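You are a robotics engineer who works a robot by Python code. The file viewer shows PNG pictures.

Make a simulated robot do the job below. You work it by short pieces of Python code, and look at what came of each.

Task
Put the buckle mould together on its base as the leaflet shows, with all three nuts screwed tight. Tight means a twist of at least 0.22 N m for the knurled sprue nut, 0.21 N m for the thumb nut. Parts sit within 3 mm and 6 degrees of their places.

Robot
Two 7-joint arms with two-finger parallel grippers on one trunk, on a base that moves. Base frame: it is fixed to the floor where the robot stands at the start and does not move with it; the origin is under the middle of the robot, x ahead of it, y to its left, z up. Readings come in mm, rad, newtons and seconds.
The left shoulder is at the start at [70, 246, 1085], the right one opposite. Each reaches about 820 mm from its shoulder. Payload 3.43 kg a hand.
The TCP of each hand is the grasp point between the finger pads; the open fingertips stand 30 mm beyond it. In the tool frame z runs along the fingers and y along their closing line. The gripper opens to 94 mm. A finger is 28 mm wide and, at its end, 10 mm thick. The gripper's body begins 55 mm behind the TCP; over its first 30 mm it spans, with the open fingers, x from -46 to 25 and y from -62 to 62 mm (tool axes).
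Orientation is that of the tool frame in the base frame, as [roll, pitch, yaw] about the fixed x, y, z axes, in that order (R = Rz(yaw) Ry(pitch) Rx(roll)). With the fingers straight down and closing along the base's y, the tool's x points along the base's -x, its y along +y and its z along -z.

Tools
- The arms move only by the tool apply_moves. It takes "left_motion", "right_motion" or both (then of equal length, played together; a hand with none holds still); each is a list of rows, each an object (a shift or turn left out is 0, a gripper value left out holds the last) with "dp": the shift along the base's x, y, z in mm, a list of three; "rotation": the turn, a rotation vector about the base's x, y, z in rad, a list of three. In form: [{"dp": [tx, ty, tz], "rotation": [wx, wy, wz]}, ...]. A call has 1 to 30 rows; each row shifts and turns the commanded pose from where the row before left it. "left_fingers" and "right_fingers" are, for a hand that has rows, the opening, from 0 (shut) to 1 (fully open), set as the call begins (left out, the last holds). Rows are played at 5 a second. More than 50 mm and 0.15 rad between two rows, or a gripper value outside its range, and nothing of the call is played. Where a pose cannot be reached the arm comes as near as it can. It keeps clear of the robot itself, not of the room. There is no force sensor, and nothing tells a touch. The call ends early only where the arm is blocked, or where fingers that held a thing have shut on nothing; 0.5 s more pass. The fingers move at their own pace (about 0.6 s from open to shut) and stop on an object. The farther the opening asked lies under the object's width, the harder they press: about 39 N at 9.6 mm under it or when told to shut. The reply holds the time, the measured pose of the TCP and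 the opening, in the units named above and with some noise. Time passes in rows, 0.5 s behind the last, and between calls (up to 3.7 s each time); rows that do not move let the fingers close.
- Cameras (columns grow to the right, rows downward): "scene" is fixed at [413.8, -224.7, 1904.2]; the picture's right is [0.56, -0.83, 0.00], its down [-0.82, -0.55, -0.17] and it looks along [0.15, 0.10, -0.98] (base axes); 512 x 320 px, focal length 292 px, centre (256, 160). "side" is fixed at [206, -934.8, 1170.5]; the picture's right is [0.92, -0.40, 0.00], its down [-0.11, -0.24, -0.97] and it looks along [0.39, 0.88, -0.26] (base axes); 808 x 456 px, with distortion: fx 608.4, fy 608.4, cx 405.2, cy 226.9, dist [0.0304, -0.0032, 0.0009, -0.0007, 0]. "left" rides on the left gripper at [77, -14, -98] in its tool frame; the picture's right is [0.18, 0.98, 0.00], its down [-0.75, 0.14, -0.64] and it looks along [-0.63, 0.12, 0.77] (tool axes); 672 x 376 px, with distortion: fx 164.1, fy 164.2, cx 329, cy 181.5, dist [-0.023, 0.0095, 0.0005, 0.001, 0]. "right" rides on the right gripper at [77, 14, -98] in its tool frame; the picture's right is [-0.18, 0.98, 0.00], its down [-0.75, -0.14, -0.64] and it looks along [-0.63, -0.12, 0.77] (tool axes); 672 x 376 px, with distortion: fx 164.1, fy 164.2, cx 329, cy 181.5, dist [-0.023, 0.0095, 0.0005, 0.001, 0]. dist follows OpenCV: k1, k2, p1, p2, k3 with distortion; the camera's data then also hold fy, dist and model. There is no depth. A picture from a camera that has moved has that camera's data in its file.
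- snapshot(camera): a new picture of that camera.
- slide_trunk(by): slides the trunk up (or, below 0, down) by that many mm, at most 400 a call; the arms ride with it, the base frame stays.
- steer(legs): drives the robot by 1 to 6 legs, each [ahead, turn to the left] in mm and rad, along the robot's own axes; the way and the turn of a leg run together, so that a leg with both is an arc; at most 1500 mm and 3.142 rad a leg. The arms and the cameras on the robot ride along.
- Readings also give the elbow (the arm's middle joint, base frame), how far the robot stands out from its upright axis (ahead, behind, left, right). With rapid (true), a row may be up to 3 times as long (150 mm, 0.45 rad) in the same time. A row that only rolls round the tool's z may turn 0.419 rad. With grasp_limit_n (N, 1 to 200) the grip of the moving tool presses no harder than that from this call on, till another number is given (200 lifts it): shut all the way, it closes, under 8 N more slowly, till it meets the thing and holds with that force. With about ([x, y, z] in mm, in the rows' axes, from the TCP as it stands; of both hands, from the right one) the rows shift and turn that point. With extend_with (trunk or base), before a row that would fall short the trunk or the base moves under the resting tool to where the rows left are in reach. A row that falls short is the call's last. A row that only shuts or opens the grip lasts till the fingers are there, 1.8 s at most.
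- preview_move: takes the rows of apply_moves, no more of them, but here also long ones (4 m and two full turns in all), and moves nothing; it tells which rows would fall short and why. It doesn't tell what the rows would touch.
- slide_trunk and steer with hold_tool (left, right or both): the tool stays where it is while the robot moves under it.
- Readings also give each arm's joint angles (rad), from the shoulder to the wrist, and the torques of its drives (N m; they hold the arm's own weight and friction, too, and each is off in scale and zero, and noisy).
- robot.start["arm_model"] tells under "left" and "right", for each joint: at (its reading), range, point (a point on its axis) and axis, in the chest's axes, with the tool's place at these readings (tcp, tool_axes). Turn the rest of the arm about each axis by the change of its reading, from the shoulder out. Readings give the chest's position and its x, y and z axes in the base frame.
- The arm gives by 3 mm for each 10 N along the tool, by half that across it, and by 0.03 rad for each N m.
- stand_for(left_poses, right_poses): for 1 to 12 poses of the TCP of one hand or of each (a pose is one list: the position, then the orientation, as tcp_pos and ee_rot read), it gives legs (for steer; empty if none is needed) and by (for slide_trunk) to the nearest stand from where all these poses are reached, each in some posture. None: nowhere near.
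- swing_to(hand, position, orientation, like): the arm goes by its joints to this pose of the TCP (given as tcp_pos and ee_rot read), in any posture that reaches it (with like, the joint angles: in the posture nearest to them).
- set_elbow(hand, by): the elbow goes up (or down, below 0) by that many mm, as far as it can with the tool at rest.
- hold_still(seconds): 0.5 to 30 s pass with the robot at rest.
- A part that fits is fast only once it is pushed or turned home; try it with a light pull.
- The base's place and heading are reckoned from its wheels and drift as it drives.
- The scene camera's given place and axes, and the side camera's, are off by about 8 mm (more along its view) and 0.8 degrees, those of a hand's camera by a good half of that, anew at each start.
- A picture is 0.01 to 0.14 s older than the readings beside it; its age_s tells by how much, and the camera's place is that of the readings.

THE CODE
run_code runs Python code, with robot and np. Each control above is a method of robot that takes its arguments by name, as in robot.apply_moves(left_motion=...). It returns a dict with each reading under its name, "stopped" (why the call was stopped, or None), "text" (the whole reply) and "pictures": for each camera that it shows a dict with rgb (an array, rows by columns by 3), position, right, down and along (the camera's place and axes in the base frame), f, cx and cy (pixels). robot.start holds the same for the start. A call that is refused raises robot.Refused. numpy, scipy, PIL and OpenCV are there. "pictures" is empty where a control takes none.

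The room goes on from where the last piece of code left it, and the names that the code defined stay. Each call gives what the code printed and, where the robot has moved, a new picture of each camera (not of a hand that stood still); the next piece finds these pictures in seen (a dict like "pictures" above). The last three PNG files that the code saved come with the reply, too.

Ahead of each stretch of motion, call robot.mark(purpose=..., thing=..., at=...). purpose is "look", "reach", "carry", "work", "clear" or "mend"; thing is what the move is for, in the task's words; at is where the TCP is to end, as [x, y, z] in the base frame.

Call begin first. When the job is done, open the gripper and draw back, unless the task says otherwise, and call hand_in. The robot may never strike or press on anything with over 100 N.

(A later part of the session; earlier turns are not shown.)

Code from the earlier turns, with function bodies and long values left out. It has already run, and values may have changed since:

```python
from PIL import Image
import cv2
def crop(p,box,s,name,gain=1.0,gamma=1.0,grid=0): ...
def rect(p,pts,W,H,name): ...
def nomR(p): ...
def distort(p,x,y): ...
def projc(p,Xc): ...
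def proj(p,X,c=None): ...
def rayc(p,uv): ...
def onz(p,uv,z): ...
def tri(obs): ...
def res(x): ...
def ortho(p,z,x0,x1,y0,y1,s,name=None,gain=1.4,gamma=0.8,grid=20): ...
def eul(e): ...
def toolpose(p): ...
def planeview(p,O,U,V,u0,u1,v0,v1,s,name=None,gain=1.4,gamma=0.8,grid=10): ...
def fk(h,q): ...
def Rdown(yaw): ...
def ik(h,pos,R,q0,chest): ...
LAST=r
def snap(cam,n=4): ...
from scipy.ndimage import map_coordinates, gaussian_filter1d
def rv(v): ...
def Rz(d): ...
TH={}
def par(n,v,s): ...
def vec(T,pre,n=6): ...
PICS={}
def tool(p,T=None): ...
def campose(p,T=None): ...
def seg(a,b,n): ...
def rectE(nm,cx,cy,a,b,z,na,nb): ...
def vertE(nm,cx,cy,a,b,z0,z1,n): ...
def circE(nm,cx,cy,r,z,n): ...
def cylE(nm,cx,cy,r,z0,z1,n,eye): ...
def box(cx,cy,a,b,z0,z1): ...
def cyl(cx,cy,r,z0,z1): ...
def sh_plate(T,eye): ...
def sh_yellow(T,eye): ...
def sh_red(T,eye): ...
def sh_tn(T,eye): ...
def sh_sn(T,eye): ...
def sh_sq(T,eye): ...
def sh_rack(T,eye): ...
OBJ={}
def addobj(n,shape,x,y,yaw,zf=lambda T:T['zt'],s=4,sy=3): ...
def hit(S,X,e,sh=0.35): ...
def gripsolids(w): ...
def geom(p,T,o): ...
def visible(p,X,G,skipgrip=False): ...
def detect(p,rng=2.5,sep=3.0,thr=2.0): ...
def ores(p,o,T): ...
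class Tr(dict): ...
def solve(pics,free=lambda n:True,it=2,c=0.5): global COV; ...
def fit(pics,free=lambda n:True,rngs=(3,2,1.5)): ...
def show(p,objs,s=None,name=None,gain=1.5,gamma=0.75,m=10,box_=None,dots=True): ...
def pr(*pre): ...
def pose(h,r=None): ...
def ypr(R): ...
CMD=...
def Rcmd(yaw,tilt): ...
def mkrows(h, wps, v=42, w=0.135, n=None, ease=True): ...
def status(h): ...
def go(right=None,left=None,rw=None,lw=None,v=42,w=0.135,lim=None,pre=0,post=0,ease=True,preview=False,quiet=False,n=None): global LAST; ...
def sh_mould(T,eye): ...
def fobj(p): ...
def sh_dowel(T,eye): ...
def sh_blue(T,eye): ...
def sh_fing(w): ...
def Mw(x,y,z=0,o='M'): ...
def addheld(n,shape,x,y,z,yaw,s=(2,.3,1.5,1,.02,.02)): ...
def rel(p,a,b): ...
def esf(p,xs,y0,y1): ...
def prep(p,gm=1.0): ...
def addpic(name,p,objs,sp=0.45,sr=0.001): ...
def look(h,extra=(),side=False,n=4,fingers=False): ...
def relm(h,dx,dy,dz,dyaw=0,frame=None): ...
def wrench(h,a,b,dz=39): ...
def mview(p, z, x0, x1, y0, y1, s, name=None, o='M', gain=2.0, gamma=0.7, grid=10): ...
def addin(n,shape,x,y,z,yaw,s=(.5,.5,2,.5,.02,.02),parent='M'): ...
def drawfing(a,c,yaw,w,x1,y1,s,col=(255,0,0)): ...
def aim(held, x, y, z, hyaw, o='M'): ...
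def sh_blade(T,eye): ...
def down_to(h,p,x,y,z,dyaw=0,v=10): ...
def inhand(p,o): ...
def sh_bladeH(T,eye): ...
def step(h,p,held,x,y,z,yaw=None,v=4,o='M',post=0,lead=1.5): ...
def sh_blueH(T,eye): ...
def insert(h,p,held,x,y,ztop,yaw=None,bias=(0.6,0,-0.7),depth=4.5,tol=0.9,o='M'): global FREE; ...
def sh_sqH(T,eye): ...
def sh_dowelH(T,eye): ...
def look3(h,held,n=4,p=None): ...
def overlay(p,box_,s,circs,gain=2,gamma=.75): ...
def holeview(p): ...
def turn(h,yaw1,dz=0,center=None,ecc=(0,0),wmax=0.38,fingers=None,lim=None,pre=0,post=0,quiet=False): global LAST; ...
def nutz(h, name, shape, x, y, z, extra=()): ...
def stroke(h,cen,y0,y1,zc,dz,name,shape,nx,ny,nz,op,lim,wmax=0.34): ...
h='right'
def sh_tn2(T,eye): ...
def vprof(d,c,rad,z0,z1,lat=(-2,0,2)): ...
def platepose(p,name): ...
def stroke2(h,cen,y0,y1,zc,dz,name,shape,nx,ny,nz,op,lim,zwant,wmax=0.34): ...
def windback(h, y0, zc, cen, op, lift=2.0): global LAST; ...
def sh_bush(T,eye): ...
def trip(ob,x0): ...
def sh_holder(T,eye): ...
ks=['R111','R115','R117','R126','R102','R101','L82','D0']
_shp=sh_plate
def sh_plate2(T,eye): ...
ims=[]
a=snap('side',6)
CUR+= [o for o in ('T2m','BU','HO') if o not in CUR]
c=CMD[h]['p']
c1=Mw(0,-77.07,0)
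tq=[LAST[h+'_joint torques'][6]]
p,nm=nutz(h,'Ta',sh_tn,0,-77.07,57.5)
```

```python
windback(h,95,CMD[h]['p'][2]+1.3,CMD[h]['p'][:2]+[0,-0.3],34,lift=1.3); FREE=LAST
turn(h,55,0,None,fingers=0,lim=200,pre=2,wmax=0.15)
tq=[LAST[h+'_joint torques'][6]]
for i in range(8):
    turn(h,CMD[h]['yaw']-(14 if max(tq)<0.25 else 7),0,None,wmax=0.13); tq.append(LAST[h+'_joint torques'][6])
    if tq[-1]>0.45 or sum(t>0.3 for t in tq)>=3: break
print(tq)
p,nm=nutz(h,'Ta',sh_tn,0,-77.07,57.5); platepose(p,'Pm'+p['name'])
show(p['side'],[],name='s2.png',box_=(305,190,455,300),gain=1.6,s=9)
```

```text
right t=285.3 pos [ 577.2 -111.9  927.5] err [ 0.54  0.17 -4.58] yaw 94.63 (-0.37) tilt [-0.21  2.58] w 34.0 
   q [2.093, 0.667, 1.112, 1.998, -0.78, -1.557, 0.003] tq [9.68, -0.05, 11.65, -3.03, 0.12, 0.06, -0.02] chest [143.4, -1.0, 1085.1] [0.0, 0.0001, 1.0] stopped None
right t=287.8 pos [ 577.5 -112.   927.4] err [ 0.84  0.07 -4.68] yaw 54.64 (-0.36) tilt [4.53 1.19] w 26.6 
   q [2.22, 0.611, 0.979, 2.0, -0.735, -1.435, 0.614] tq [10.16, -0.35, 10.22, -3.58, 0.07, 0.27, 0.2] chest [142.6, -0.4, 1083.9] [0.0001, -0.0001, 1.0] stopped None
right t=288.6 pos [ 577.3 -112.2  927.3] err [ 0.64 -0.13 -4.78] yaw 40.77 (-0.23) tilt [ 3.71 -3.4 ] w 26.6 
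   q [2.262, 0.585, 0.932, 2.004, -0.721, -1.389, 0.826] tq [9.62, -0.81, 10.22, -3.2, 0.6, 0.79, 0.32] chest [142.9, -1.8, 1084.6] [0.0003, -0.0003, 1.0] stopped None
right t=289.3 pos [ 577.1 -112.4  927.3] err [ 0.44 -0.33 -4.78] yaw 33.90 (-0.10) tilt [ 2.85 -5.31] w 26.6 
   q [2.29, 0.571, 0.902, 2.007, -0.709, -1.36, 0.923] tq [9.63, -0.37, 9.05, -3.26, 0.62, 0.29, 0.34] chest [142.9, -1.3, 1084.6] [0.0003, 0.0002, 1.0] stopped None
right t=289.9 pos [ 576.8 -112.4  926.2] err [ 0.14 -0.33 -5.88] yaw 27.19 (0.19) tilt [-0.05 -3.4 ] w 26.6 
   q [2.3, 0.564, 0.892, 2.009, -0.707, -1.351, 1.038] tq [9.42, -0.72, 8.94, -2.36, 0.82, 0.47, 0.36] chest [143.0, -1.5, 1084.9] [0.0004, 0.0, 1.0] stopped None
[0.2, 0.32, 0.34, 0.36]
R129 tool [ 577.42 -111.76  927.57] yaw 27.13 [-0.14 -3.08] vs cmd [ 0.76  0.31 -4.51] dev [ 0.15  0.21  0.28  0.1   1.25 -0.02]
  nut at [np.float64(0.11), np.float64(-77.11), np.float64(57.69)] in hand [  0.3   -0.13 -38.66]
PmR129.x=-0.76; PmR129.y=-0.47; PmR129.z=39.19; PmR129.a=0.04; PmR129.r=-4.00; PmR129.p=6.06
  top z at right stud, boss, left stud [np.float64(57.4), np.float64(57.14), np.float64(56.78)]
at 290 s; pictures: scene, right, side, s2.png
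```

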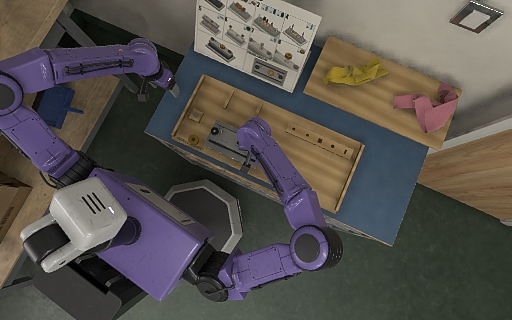

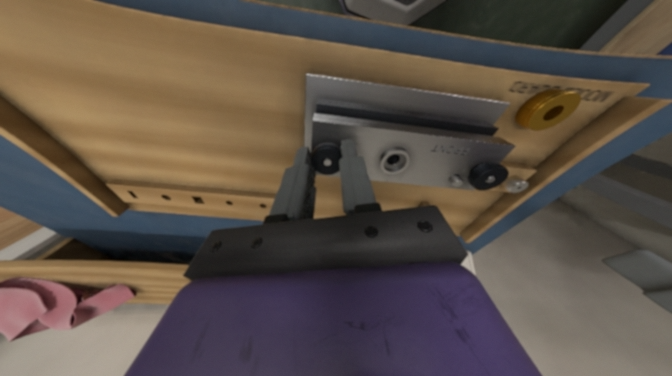

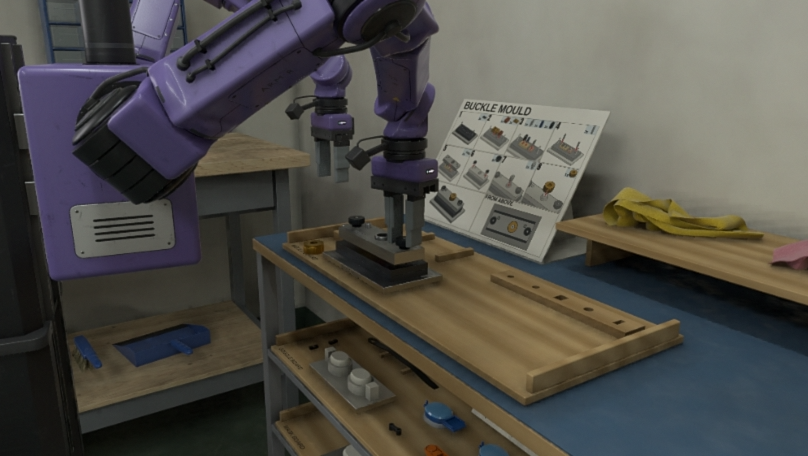

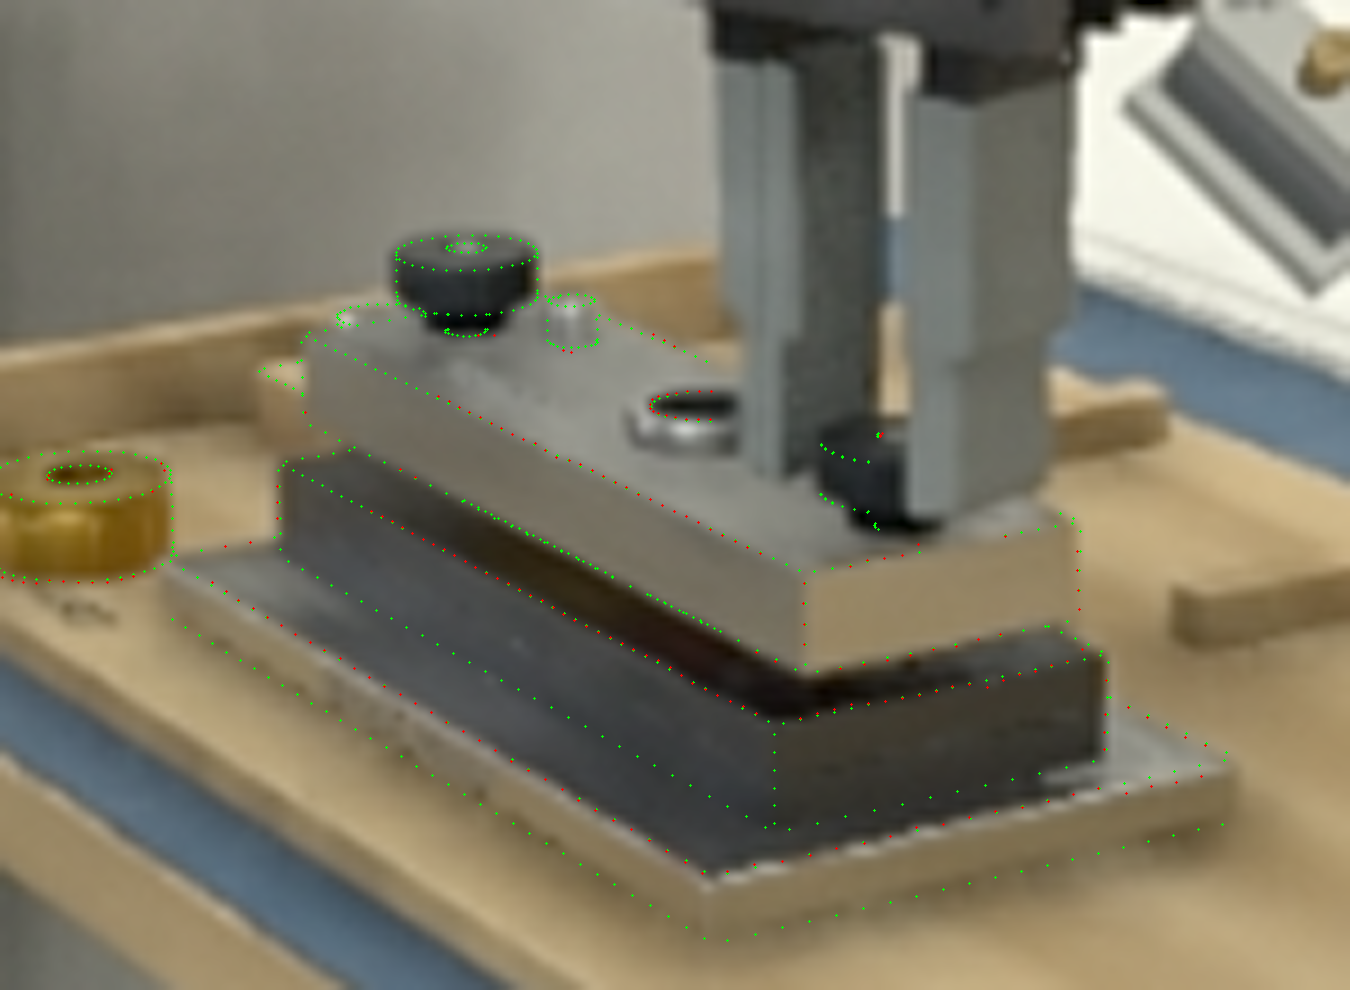

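```python
for i in range(3):
    turn(h,CMD[h]['yaw']-6,0,None,wmax=0.13)
    if LAST[h+'_joint torques'][6]<0.25: break
dN=addpic('D129b',snap('side',12),CUR); dN['hand']=p
def edgez(d,x,y,z0,z1,dys=np.arange(-6,6.1,1.5)):
    zs=np.arange(z0,z1,.05); out=0
    for dy in dys:
        uv=proj(d,np.array([Mw(x,y+dy,z) for z in zs])); out=out+np.stack([map_coordinates(d['img'][...,c],[uv[:,1],uv[:,0]],order=3) for c in range(3)],1)
    g=np.linalg.norm(gaussian_filter1d(out,8,axis=0,order=1),axis=1); return round(zs[g.argmax()],2)
for k in ['D97','D108','D111','D122','D124','D125','D126','D128','D129','D129b']:
    d=PICS[k]; print(k,'low',[edgez(d,-28.9,y,36,44) for y in (84,65,45,20,0,-25,-50,-80)],'top',[edgez(d,-28.9,y,54,61) for y in (75,50,20,-10,-50,-80)])
Image.fromarray(np.vstack([np.hstack([crop(PICS[k],(325,208,445,280),7,None,1.6,.8) for k in ks_]) for ks_ in (('D124','D126'),('D128','D129b'))])).save('s1.png')
```

```text
right t=290.5 pos [ 575.6 -110.5  928.8] err [-1.06  1.57 -3.28] yaw 20.95 (-0.05) tilt [-3.93 -2.58] w 26.8 
   q [2.323, 0.545, 0.867, 2.007, -0.688, -1.328, 1.126] tq [9.69, -0.97, 9.89, -3.32, 0.46, 0.9, 0.36] chest [142.5, -1.9, 1084.9] [-0.0001, -0.0004, 1.0] stopped None
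right t=291.1 pos [ 575.2 -112.8  926.3] err [-1.46 -0.73 -5.78] yaw 15.05 (0.05) tilt [-0.83  0.81] w 26.8 
   q [2.344, 0.531, 0.841, 2.007, -0.668, -1.306, 1.204] tq [9.86, -0.39, 9.93, -4.93, 0.01, 0.74, 0.27] chest [142.5, 0.5, 1084.2] [-0.0005, -0.0003, 1.0] stopped None
right t=291.8 pos [ 573.5 -112.   928.6] err [-3.16  0.07 -3.48] yaw 8.80 (-0.20) tilt [-2.95  8.65] w 26.3 
   q [2.353, 0.52, 0.831, 2.004, -0.653, -1.3, 1.302] tq [10.53, -0.36, 9.75, -6.11, -0.55, 1.15, 0.4] chest [142.1, 0.3, 1084.1] [-0.001, -0.0005, 1.0] stopped None
D97 low [np.float64(36.75), np.float64(39.7), np.float64(40.65), np.float64(40.6), np.float64(40.45), np.float64(40.2), np.float64(40.35), np.float64(40.45)] top [np.float64(58.45), np.float64(58.25), np.float64(58.6), np.float64(58.4), np.float64(58.6), np.float64(58.75)]
D108 low [np.float64(36.7), np.float64(39.25), np.float64(40.65), np.float64(40.45), np.float64(40.1), np.float64(40.15), np.float64(40.0), np.float64(39.75)] top [np.float64(58.2), np.float64(58.05), np.float64(58.5), np.float64(58.4), np.float64(57.95), np.float64(57.65)]
D111 low [np.float64(36.7), np.float64(39.65), np.float64(40.7), np.float64(40.4), np.float64(40.1), np.float64(40.2), np.float64(40.0), np.float64(39.7)] top [np.float64(58.2), np.float64(58.0), np.float64(58.5), np.float64(58.4), np.float64(57.95), np.float64(57.8)]
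D122 low [np.float64(36.85), np.float64(39.55), np.float64(39.55), np.float64(39.3), np.float64(39.25), np.float64(39.45), np.float64(39.55), np.float64(39.7)] top [np.float64(60.3), np.float64(58.25), np.float64(56.95), np.float64(57.6), np.float64(57.9), np.float64(58.15)]
D124 low [np.float64(39.15), np.float64(39.4), np.float64(39.5), np.float64(39.25), np.float64(39.35), np.float64(39.65), np.float64(39.8), np.float64(40.05)] top [np.float64(60.3), np.float64(57.7), np.float64(56.8), np.float64(57.8), np.float64(57.95), np.float64(58.4)]
D125 low [np.float64(36.85), np.float64(38.95), np.float64(39.15), np.float64(39.1), np.float64(39.2), np.float64(39.65), np.float64(39.8), np.float64(40.15)] top [np.float64(60.35), np.float64(57.6), np.float64(58.8), np.float64(57.5), np.float64(57.9), np.float64(58.45)]
D126 low [np.float64(36.85), np.float64(39.3), np.float64(39.15), np.float64(39.15), np.float64(39.2), np.float64(39.5), np.float64(39.8), np.float64(40.1)] top [np.float64(60.35), np.float64(57.65), np.float64(58.9), np.float64(57.5), np.float64(57.9), np.float64(58.4)]
D128 low [np.float64(36.65), np.float64(38.95), np.float64(39.25), np.float64(39.1), np.float64(39.2), np.float64(39.35), np.float64(39.35), np.float64(39.45)] top [np.float64(60.35), np.float64(57.9), np.float64(57.25), np.float64(57.5), np.float64(57.2), np.float64(58.15)]
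D129 low [np.float64(36.65), np.float64(38.95), np.float64(39.2), np.float64(39.1), np.float64(39.05), np.float64(39.05), np.float64(38.85), np.float64(39.05)] top [np.float64(60.35), np.float64(57.6), np.float64(57.25), np.float64(57.15), np.float64(57.35), np.float64(57.3)]
D129b low [np.float64(36.65), np.float64(38.95), np.float64(39.2), np.float64(39.1), np.float64(39.1), np.float64(39.1), np.float64(38.85), np.float64(39.05)] top [np.float64(60.35), np.float64(57.75), np.float64(57.3), np.float64(57.35), np.float64(57.3), np.float64(57.35)]
at 292 s; pictures: scene, right, side, s1.png
```

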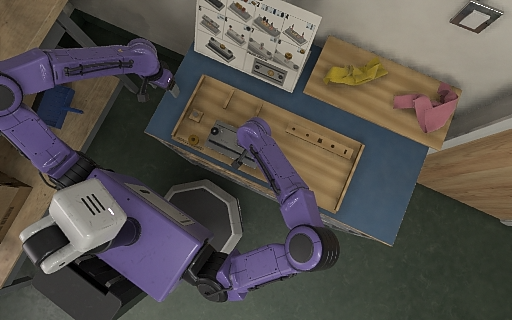

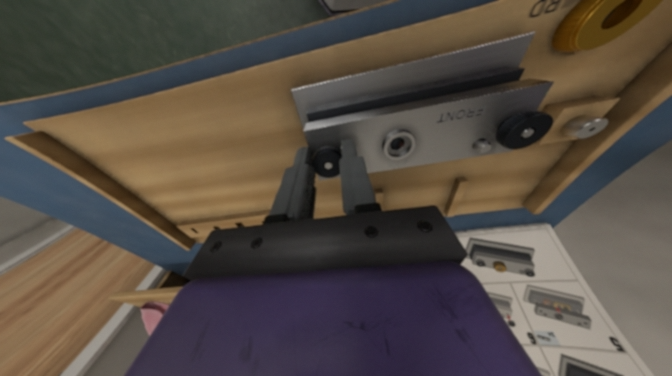

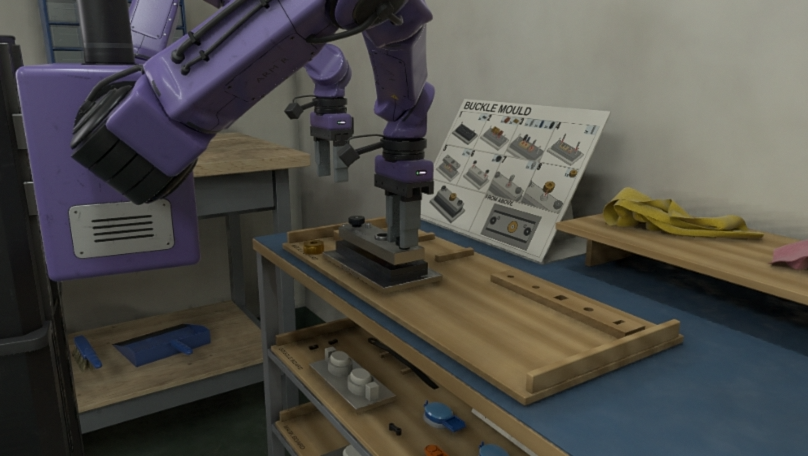

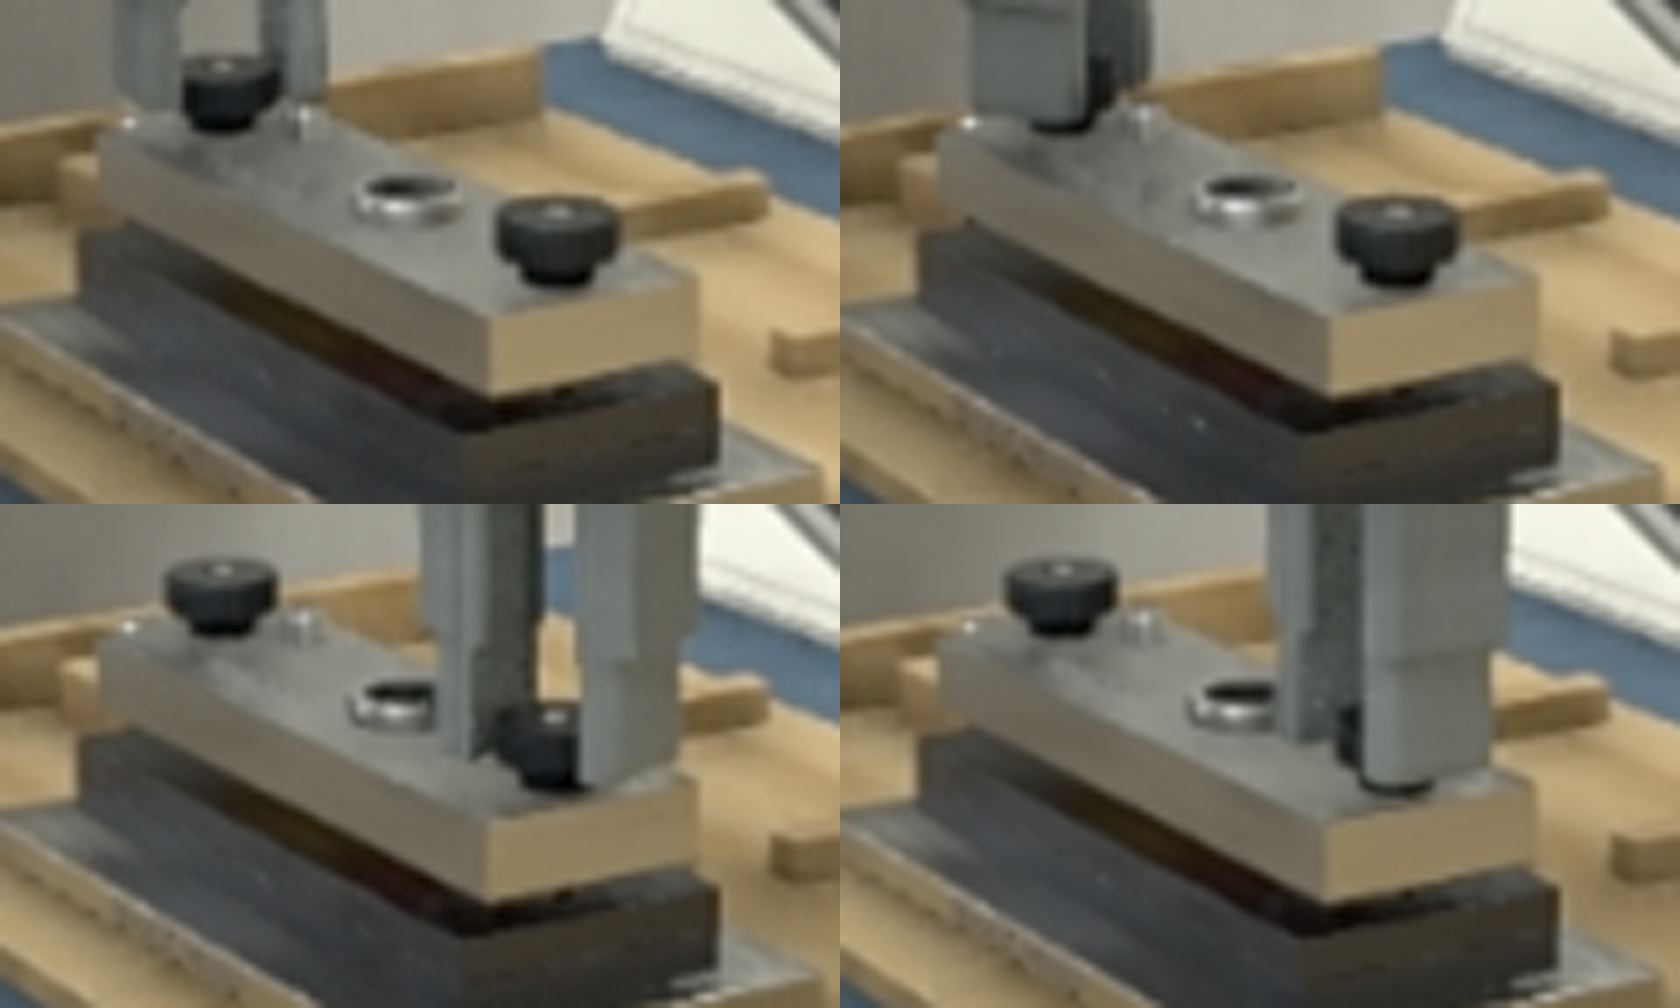

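```python
robot.mark(purpose='clear', thing='first thumb nut', at=[577,-112,960])
c=CMD['right']['p']; go(right=[(c[0],c[1],938,14),(c[0],c[1],962,14)],rw=42,pre=1,v=16)
robot.mark(purpose='reach', thing='sprue bush', at=[570.1,147.7,887])
go(right=[(582,-170,975,10),(590,-290,975,0)],left=[(571,165,945,9.5),(570,147.7,912,9.5)],lw=34)
h='left'
for k in 'xyzarp': TH['Pm.'+k]=dict(x=-.7,y=-.47,z=39.5,a=.1,r=0,p=0.003)[k]
p=look(h,[],True,4); pR=look('right',[],False,4)
fit([p,p['side']]+[PICS[k] for k in ks],lambda n:n.startswith(('BU.','HO.','bu_','ho_','p_'+p['name']+'_')),(2,1.5,1.5)); pr('BU.','HO.','bu_','ho_'); print(inhand(p,'BU'))
show(p,[],name='s1.png',box_=(100,20,450,240),gain=1.4,s=4)
```

```text
right t=293.6 pos [ 577.4 -110.4  957.7] err [ 0.74  1.67 -4.3 ] yaw 13.44 (-0.56) tilt [4.7  0.09] w 41.7 
   q [2.402, 0.538, 0.864, 1.986, -0.578, -1.374, 1.222] tq [9.86, 0.24, 9.08, -3.99, 0.13, -0.06, -0.04] chest [144.1, 0.0, 1085.3] [0.0002, 0.0, 1.0] stopped None
right t=295.3 pos [ 590.  -289.7  970. ] err [ 0.   0.3 -5. ] yaw -0.43 (-0.43) tilt [ 2.58 -2.02] w 41.7 
   q [2.632, 0.995, 0.564, 2.014, -0.646, -1.602, 1.182] tq [8.27, -6.0, 10.0, -3.96, 0.14, -0.09, 0.04] chest [144.1, 0.0, 1085.0] [0.0001, 0.0, 1.0] stopped None
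left t=295.3 pos [569.2 145.7 911.3] err [-0.8 -2.  -0.7] yaw 9.14 (-0.36) tilt [0.59 0.09] w 34.1 
   q [2.702, 0.115, 0.361, 2.072, -0.162, -0.841, 0.958] tq [11.08, 2.96, 3.92, -6.26, 0.21, 0.15, -0.13] chest [144.1, 0.0, 1085.0] [0.0001, 0.0, 1.0] stopped None
L130 tool [570.85 146.15 912.33] yaw 9.23 [-1.39 -1.35] vs cmd [ 0.85 -1.55  0.33] dev [ 1.16  0.66  0.08 -1.59 -1.33  0.43]
R131 tool [ 590.81 -289.48  969.82] yaw -0.58 [ 4.68 -0.22] vs cmd [ 0.81  0.52 -5.18] dev [ 0.41 -0.36 -0.35  1.8   1.45 -1.51]
bu_r=9.52; bu_top=31.04; ho_h=17.21; ho_a=40.44; ho_b=40.13; BU.x=570.11; BU.y=147.69; BU.a=-0.00; HO.x=569.69; HO.y=147.47; HO.a=9.43
(array([ -0.57,   1.76, -81.11]), np.float64(-9.22863489141329), array([0., 0.]))
at 295 s; pictures: scene, right, left, side, s1.png
```

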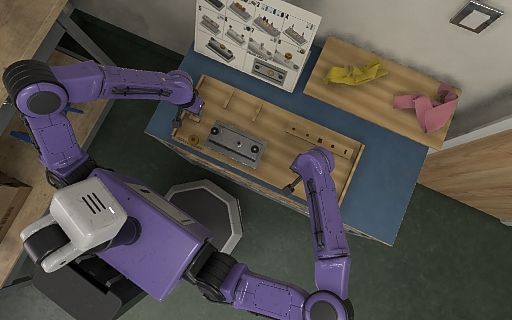

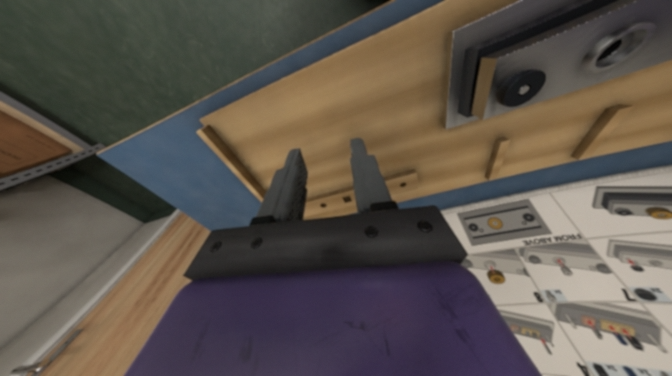

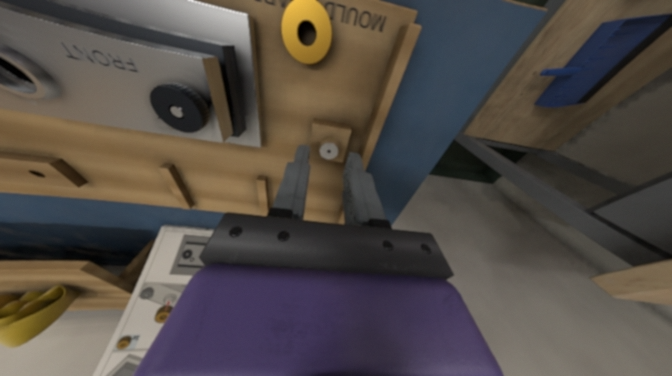

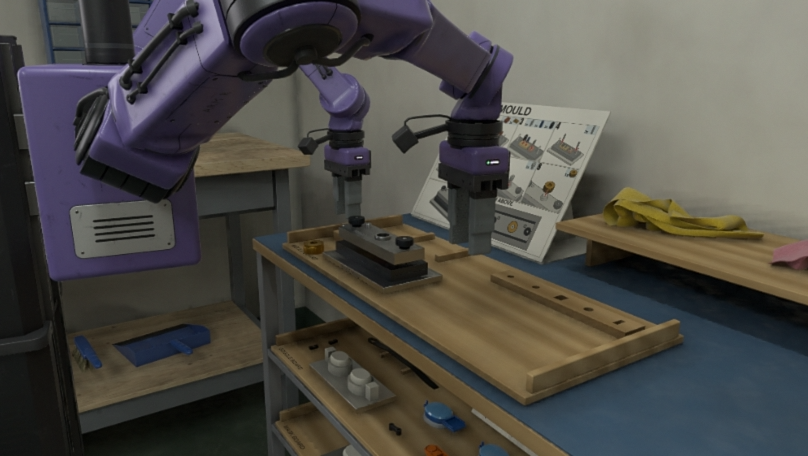

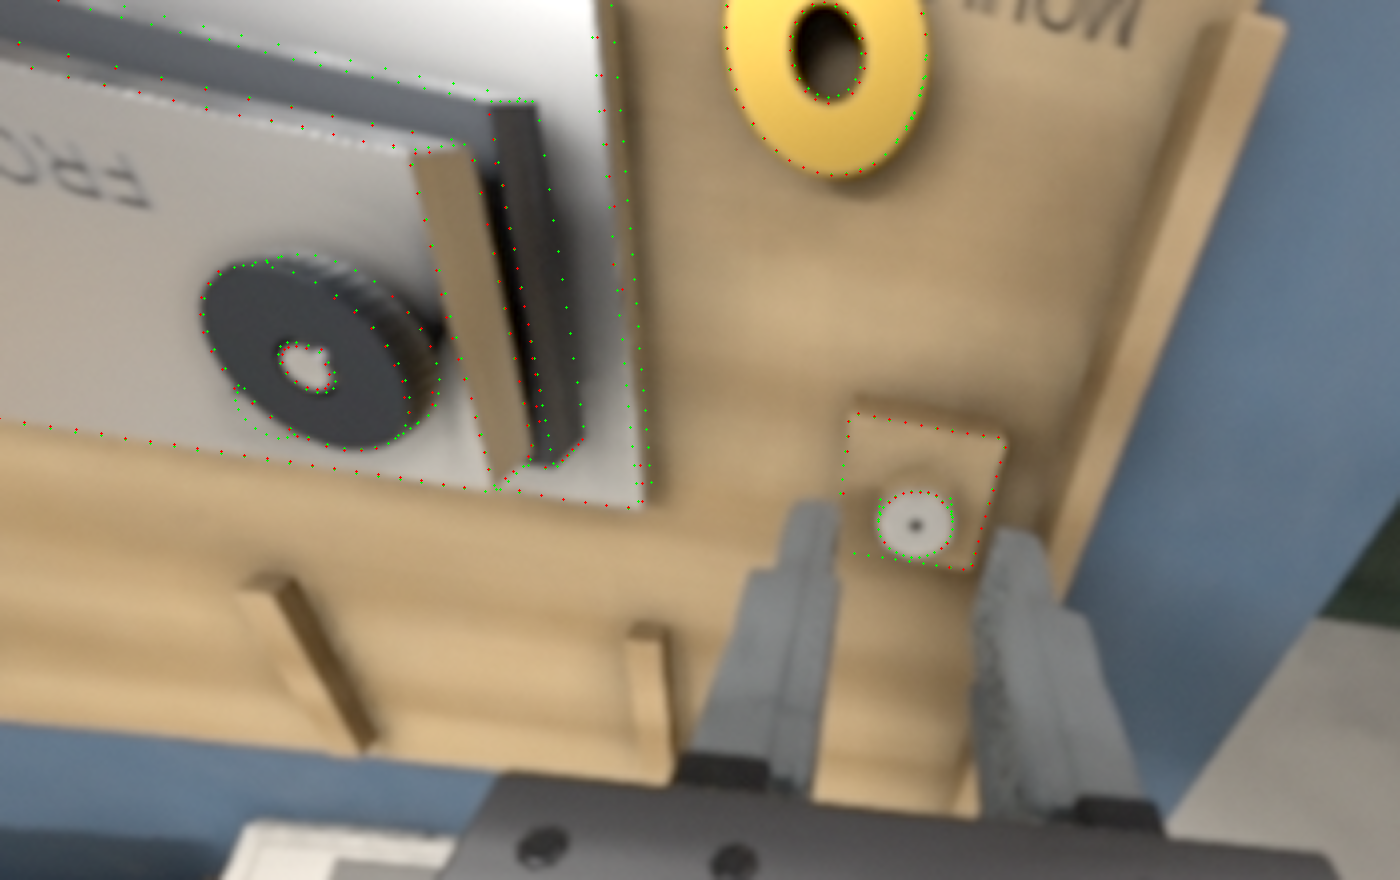

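```python
down_to(h,p,TH['BU.x'],TH['BU.y'],886.3,v=9)
p=look(h,[],False,3); d=inhand(p,'BU')[0]; print(d)
dw=Rz(CMD[h]['yaw'])@np.array([0,d[1],0]); dw[2]=np.clip(886.3-tool(p)[1][2],-2,2)
go(left=[tuple(CMD[h]['p']+dw)] if np.abs(dw).max()>0.6 else [],lw=0,lim=18,n=1,post=3)
par('bu_n',17,3); par('bu_nr',5.3,1); TH['bu_hh']=13.83; par('bu_hh',13.83,.5)
def sh_bushH(T,eye):
    # origin: underside of the head
    H=T['bu_hh']; return circE('t',0,0,T['bu_r'],H,28)+cylE('s',0,0,T['bu_r'],0,H,4,eye)+circE('b',0,0,T['bu_r'],0,20)+cylE('n',0,0,T['bu_nr'],-T['bu_n'],0,6,eye)+circE('e',0,0,T['bu_nr'],-T['bu_n'],14),[cyl(0,0,T['bu_r'],0,H),cyl(0,0,T['bu_nr'],-T['bu_n'],0)]
CUR.remove('BU'); p=look(h,[],False,4)
z0=TH['zt']+17.21-tool(p)[1][2]; addheld('BUh',sh_bushH,d[0],0,z0,0,s=(1.5,.3,.5,.01,.004,.02))
p['objs'].append('BUh'); p['skip']={'BUh':('n','e','b','s')}; fit([p],lambda n:n.startswith(('BUh.x','BUh.y','p_'+p['name']+'_')),(2,1.5)); pr('BUh.'); pG=p
assert 17<LAST['left_width']<20
a=aim('BUh',0,TH['tp_cy'],24.07+17.2+5,9.5,'Pm'); print(a)
robot.mark(purpose='carry', thing='sprue bush', at=[float(a[0]),float(a[1]),float(a[2]-28.4)])
c=CMD[h]['p']; go(left=[(c[0],c[1],908,9.5)],v=9,ease=False,quiet=True)
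go(left=[(c[0],c[1]-12,955,9.5),(569,70,976,9.5),(a[0]-1,a[1]+15,970,9.5),(a[0]-1,a[1]+1.5,a[2],9.5)],v=36)
p=look(h,['BUh'],True,6)
show(p,[],name='s1.png',box_=(230,80,430,220),gain=1.4,s=7); show(p['side'],[],name='s2.png',box_=(345,185,425,255),gain=1.5,s=14)
```

```text
left t=296.5 pos [570.3 148.3 886.4] err [ 1.04 -0.93  0.44] yaw 9.14 (-0.36) tilt [-0.9   1.88] w 34.1 
   q [2.639, 0.105, 0.347, 2.079, -0.225, -0.761, 0.96] tq [10.58, 1.99, 4.09, -6.03, 0.21, 0.14, -0.05] chest [144.2, -0.1, 1085.1] [0.0002, -0.0001, 1.0] stopped None
L132 tool [570.15 149.04 886.51] yaw 9.18 [-3.01  0.03] vs cmd [ 0.89 -0.19  0.55] dev [-0.46  0.74 -0.01 -1.19 -1.58 -0.83]
[ -0.23  -1.17 -55.28]
left t=297.8 pos [570.6 147.8 886.2] err [ 1.15 -0.28  0.45] yaw 9.14 (-0.36) tilt [0.27 2.07] w 18.9 
   q [2.637, 0.103, 0.347, 2.075, -0.223, -0.763, 0.96] tq [10.38, 1.95, 4.16, -6.26, 0.33, 0.02, -0.05] chest [144.0, -0.1, 1085.1] [0.0001, -0.0001, 1.0] stopped None
L133 tool [570.49 148.58 886.38] yaw 9.19 [-2.24  0.42] vs cmd [1.04 0.5  0.62] dev [-0.4   0.75  0.12 -1.24 -1.5  -0.69]
BUh.x=-1.00; BUh.y=-0.02; BUh.z=-37.94; BUh.a=0.00; BUh.r=0.00; BUh.p=0.00
[567.68 -48.9  954.94]
left t=301.0 pos [565.  -47.9 953.6] err [-1.68 -0.5  -1.34] yaw 9.20 (-0.30) tilt [-0.27 -2.07] w 18.8 
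   q [2.599, -0.187, 0.738, 1.677, 0.019, -1.119, 1.358] tq [11.01, 8.84, 3.99, -7.47, 0.22, 0.13, -0.12] chest [144.1, 0.0, 1085.1] [0.0002, 0.0, 1.0] stopped None
L134 tool [565.94 -47.65 954.94] yaw 9.28 [-1.93 -0.76] vs cmd [-0.74 -0.24  0.01] dev [ 0.71  0.12 -0.09 -0.8  -0.26  0.55]
at 301 s; pictures: scene, left, side, s1.png, s2.png
```

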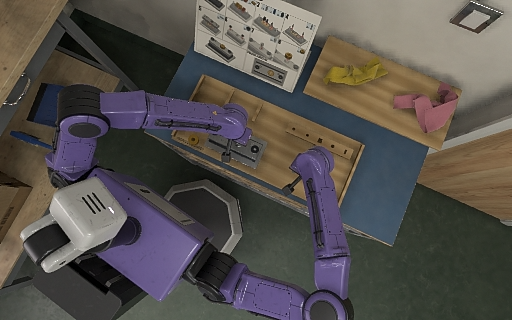

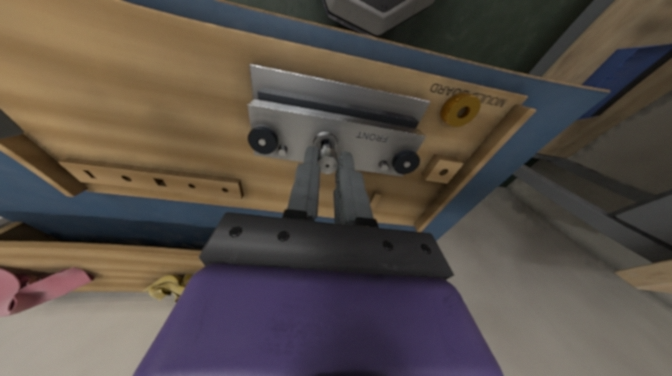

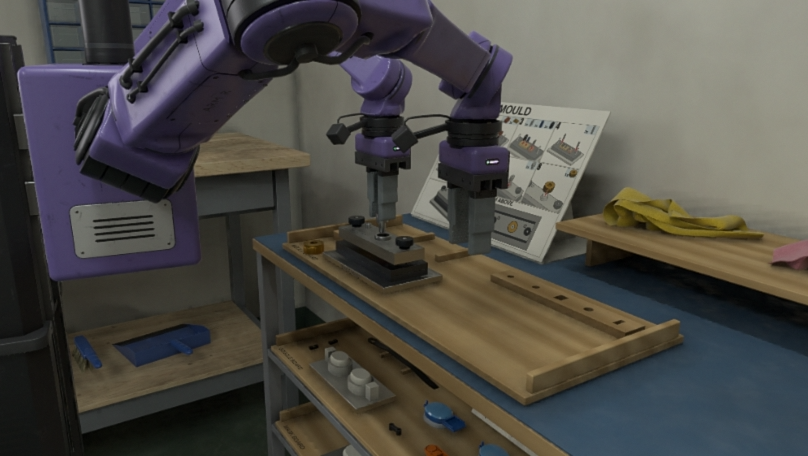

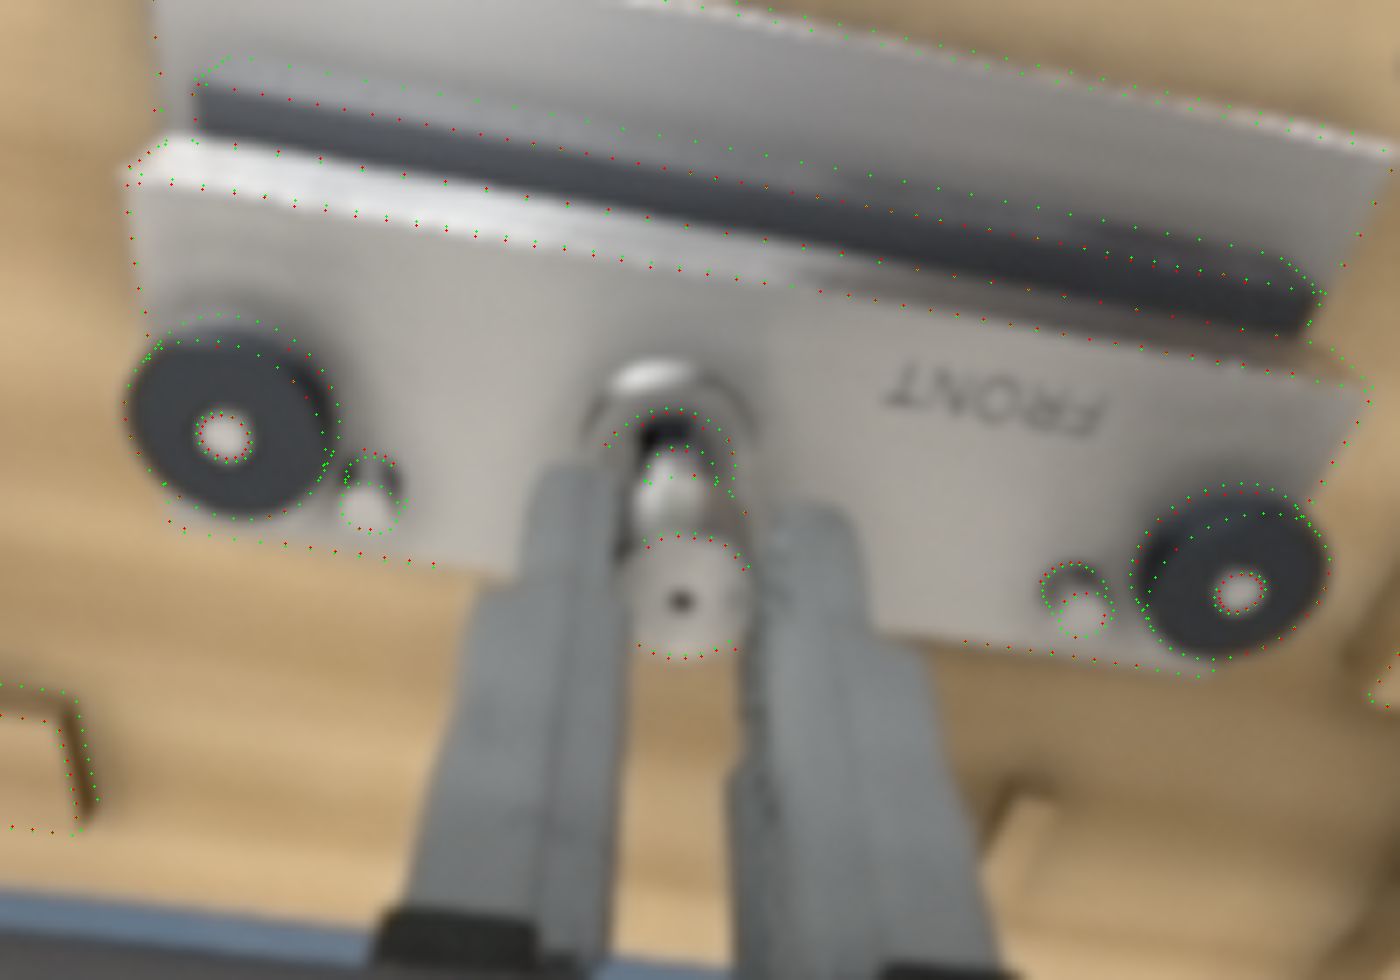

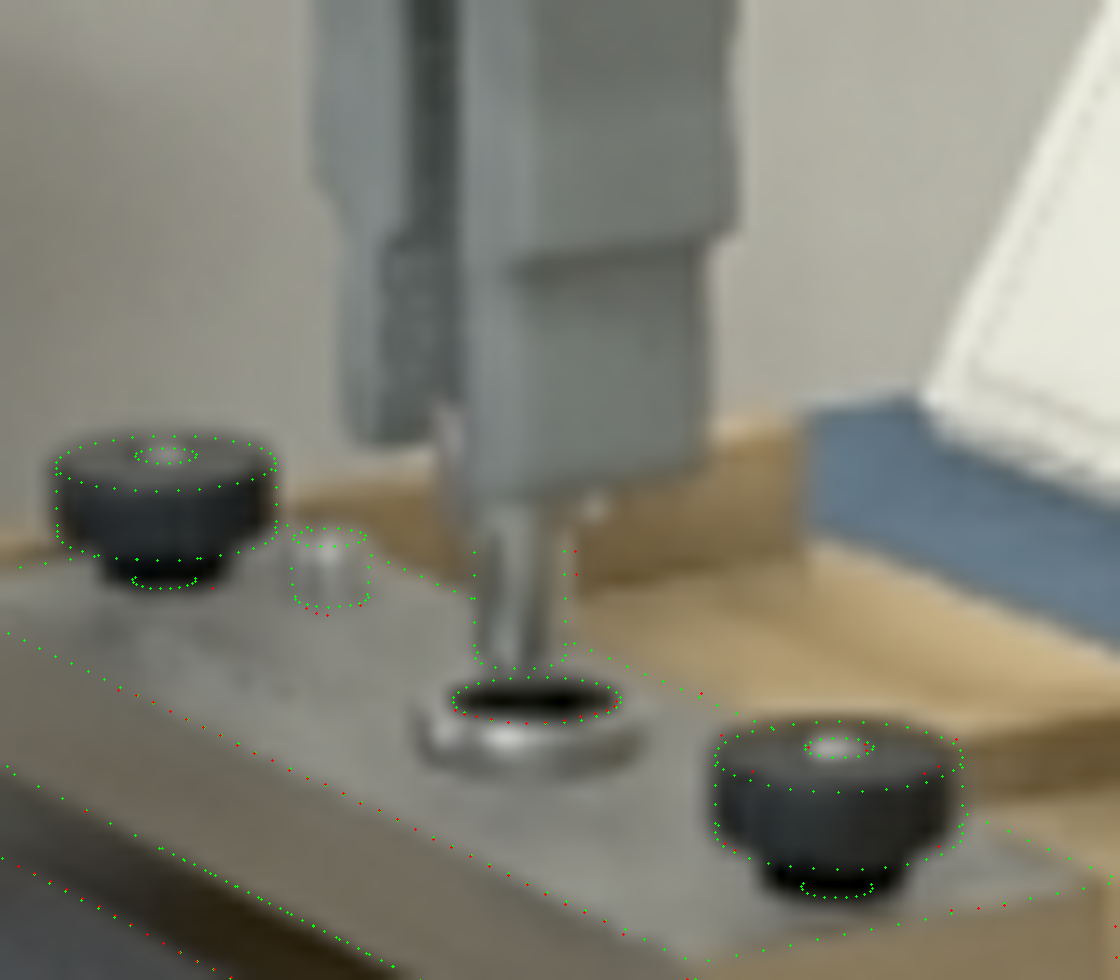

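```python
platepose(p,'Pm'+p['name'])
for k in 'xyzarp': TH['Pm.'+k]=TH['Pm'+p['name']+'.'+k]
print(rel(p,'BUh','Pm'))
p,e,ok=insert(h,p,'BUh',0,TH['tp_cy'],34.9,bias=(0.8,0,-0.3),depth=5,tol=0.6,o='Pm'); print(ok)
show(p,[],name='s1.png',box_=(230,80,430,220),gain=1.4,s=7)
```

```text
PmL134.x=-0.97; PmL134.y=-0.65; PmL134.z=39.04; PmL134.a=0.09; PmL134.r=-4.36; PmL134.p=16.72
  top z at right stud, boss, left stud [np.float64(57.27), np.float64(57.0), np.float64(56.61)]
(array([ -1.95, -11.61,  46.63]), np.float64(-0.3238986330023257), array([  2.34, -17.32]))
left t=302.4 pos [568.  -48.4 947.2] err [-0.05  0.18  2.1 ] yaw 9.20 (-0.30) tilt [-0.43 -1.08] w 18.8 
   q [2.58, -0.202, 0.728, 1.67, 0.01, -1.1, 1.349] tq [11.68, 8.9, 4.25, -7.28, 0.34, 0.02, -0.08] chest [144.2, -0.3, 1085.1] [0.0002, -0.0003, 1.0] stopped None
L135 tool [568.18 -49.15 946.01] yaw 9.22 [-1.24 -0.64] vs cmd [ 0.13 -0.58  0.91] dev [ 0.24 -0.3  -1.13 -0.7  -0.18 -0.01]
(array([  0.24, -13.34,  37.75]), np.float64(-0.399602138292841), array([  3.  , -17.14]))
left t=303.9 pos [567.4 -49.5 937.1] err [-0.35 -1.23 -0.15] yaw 9.20 (-0.30) tilt [-2.72  0.57] w 18.8 
   q [2.566, -0.208, 0.721, 1.674, 0.003, -1.079, 1.342] tq [10.78, 7.95, 2.92, -7.93, -0.14, 0.14, -0.12] chest [143.7, -0.4, 1085.1] [-0.0003, -0.0004, 1.0] stopped None
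wrench [-4.47  0.93  3.51 -0.29 -0.31  0.04]
L136 tool [567.92 -48.78 938.03] yaw 9.22 [-2.62  1.75] vs cmd [ 0.18 -0.51  0.78] dev [ 0.26  0.53  1.04 -0.18 -0.31 -0.11]
(array([  0.09, -12.93,  29.77]), np.float64(-0.3903040878546751), array([  2.05, -14.56]))
True
at 304 s; pictures: scene, left, side, s1.png
```

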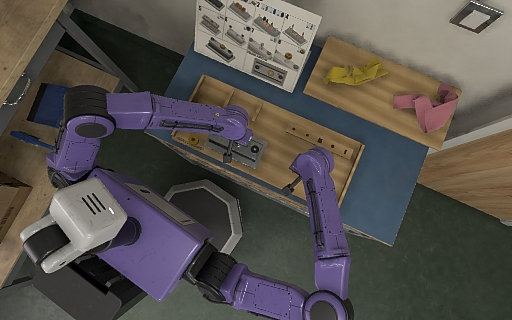

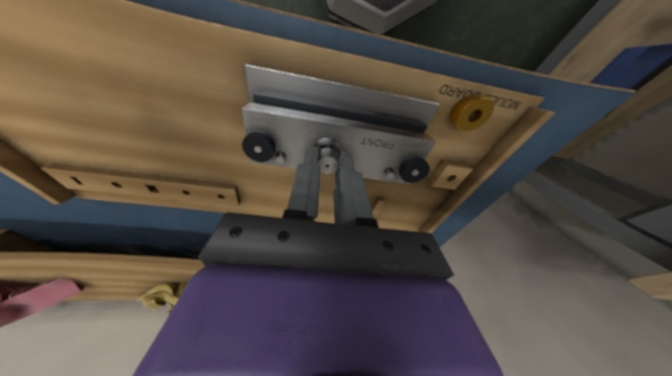

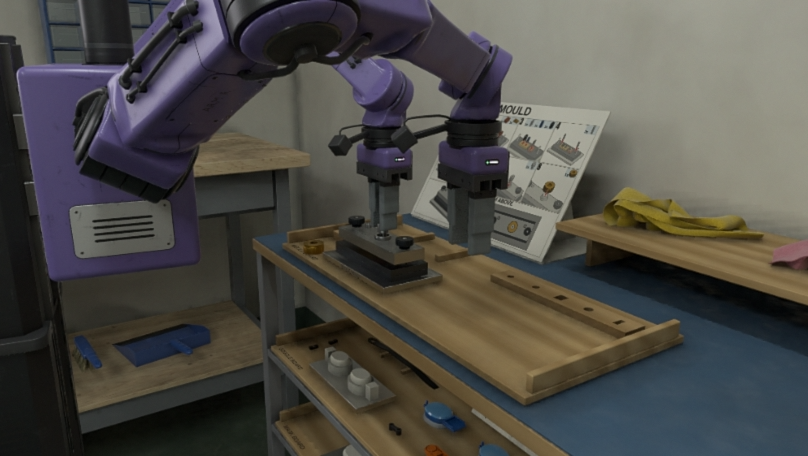

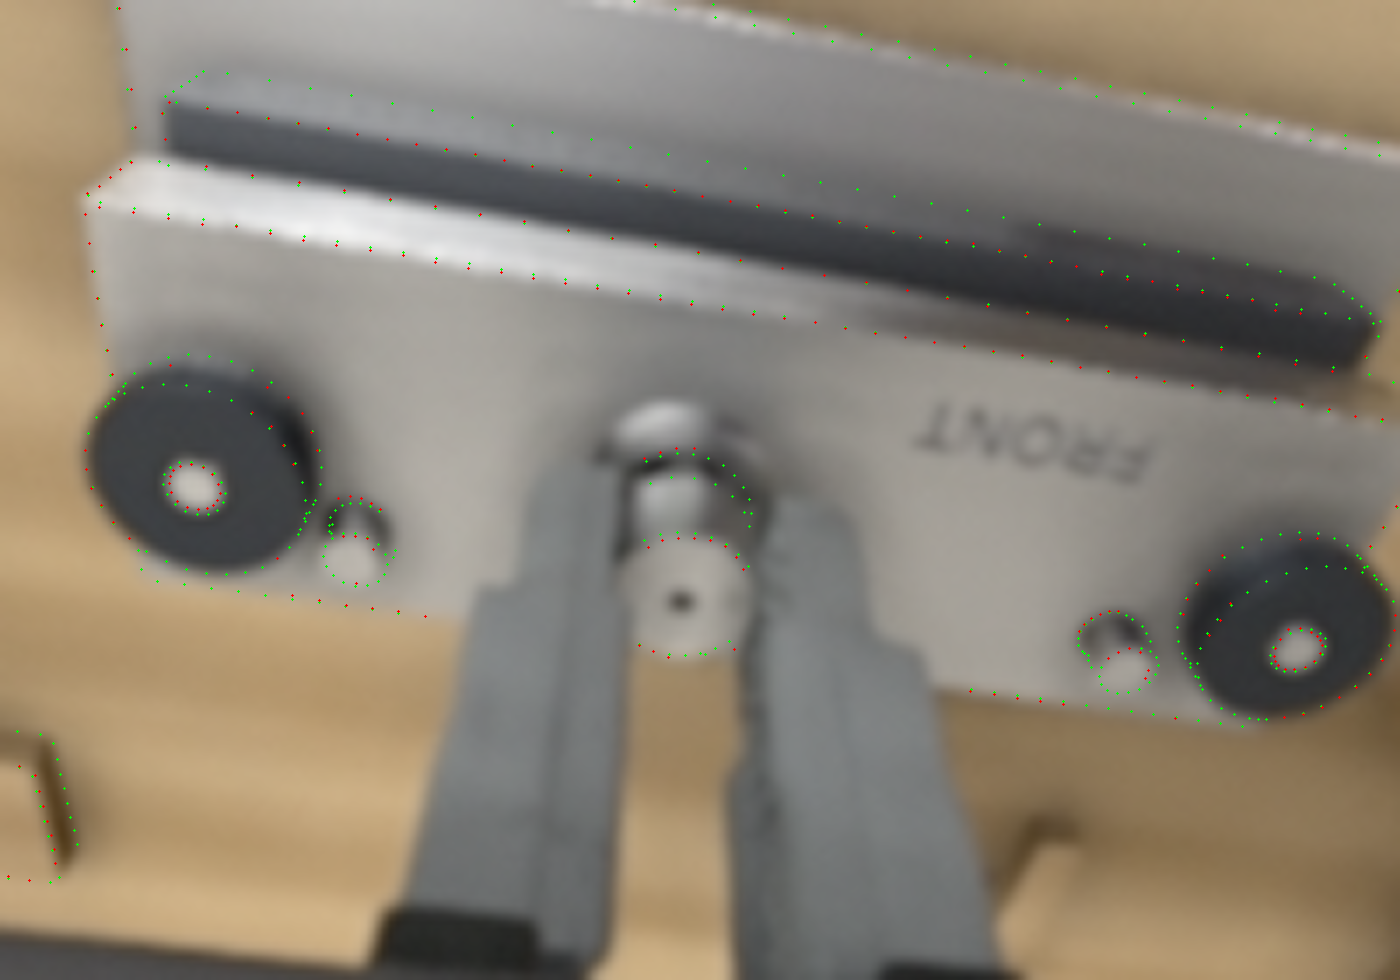

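```python
go(left=[relm(h,0,0,18.4-e[0][2])],v=2.0,ease=False); print('wrench',wrench(h,FREE,LAST,38))
p=look(h,['BUh'],True,6); print(rel(p,'BUh','Pm'))
show(p,[],name='s1.png',box_=(230,80,430,220),gain=1.4,s=7); show(p['side'],[],name='s2.png',box_=(345,185,425,255),gain=1.5,s=14)
```

```text
left t=305.5 pos [568.2 -49.2 927.2] err [ 0.45 -0.93  1.32] yaw 9.32 (-0.18) tilt [-2.88  1.55] w 18.8 
   q [2.55, -0.222, 0.71, 1.677, -0.007, -1.047, 1.333] tq [11.16, 8.14, 2.65, -7.76, -0.22, 0.17, -0.1] chest [143.6, -0.4, 1085.1] [-0.0004, -0.0004, 1.0] stopped None
wrench [-4.26  0.09  3.63 -0.15 -0.14  0.02]
L137 tool [568.   -48.86 926.99] yaw 9.29 [-2.9   2.51] vs cmd [ 0.25 -0.6   1.11] dev [ 0.08  0.42 -0.24 -0.11 -0.01  0.01]
(array([  0.3 , -12.99,  18.74]), np.float64(-0.3261209527261413), array([  1.9 , -13.76]))
at 305 s; pictures: scene, left, side, s1.png, s2.png
```

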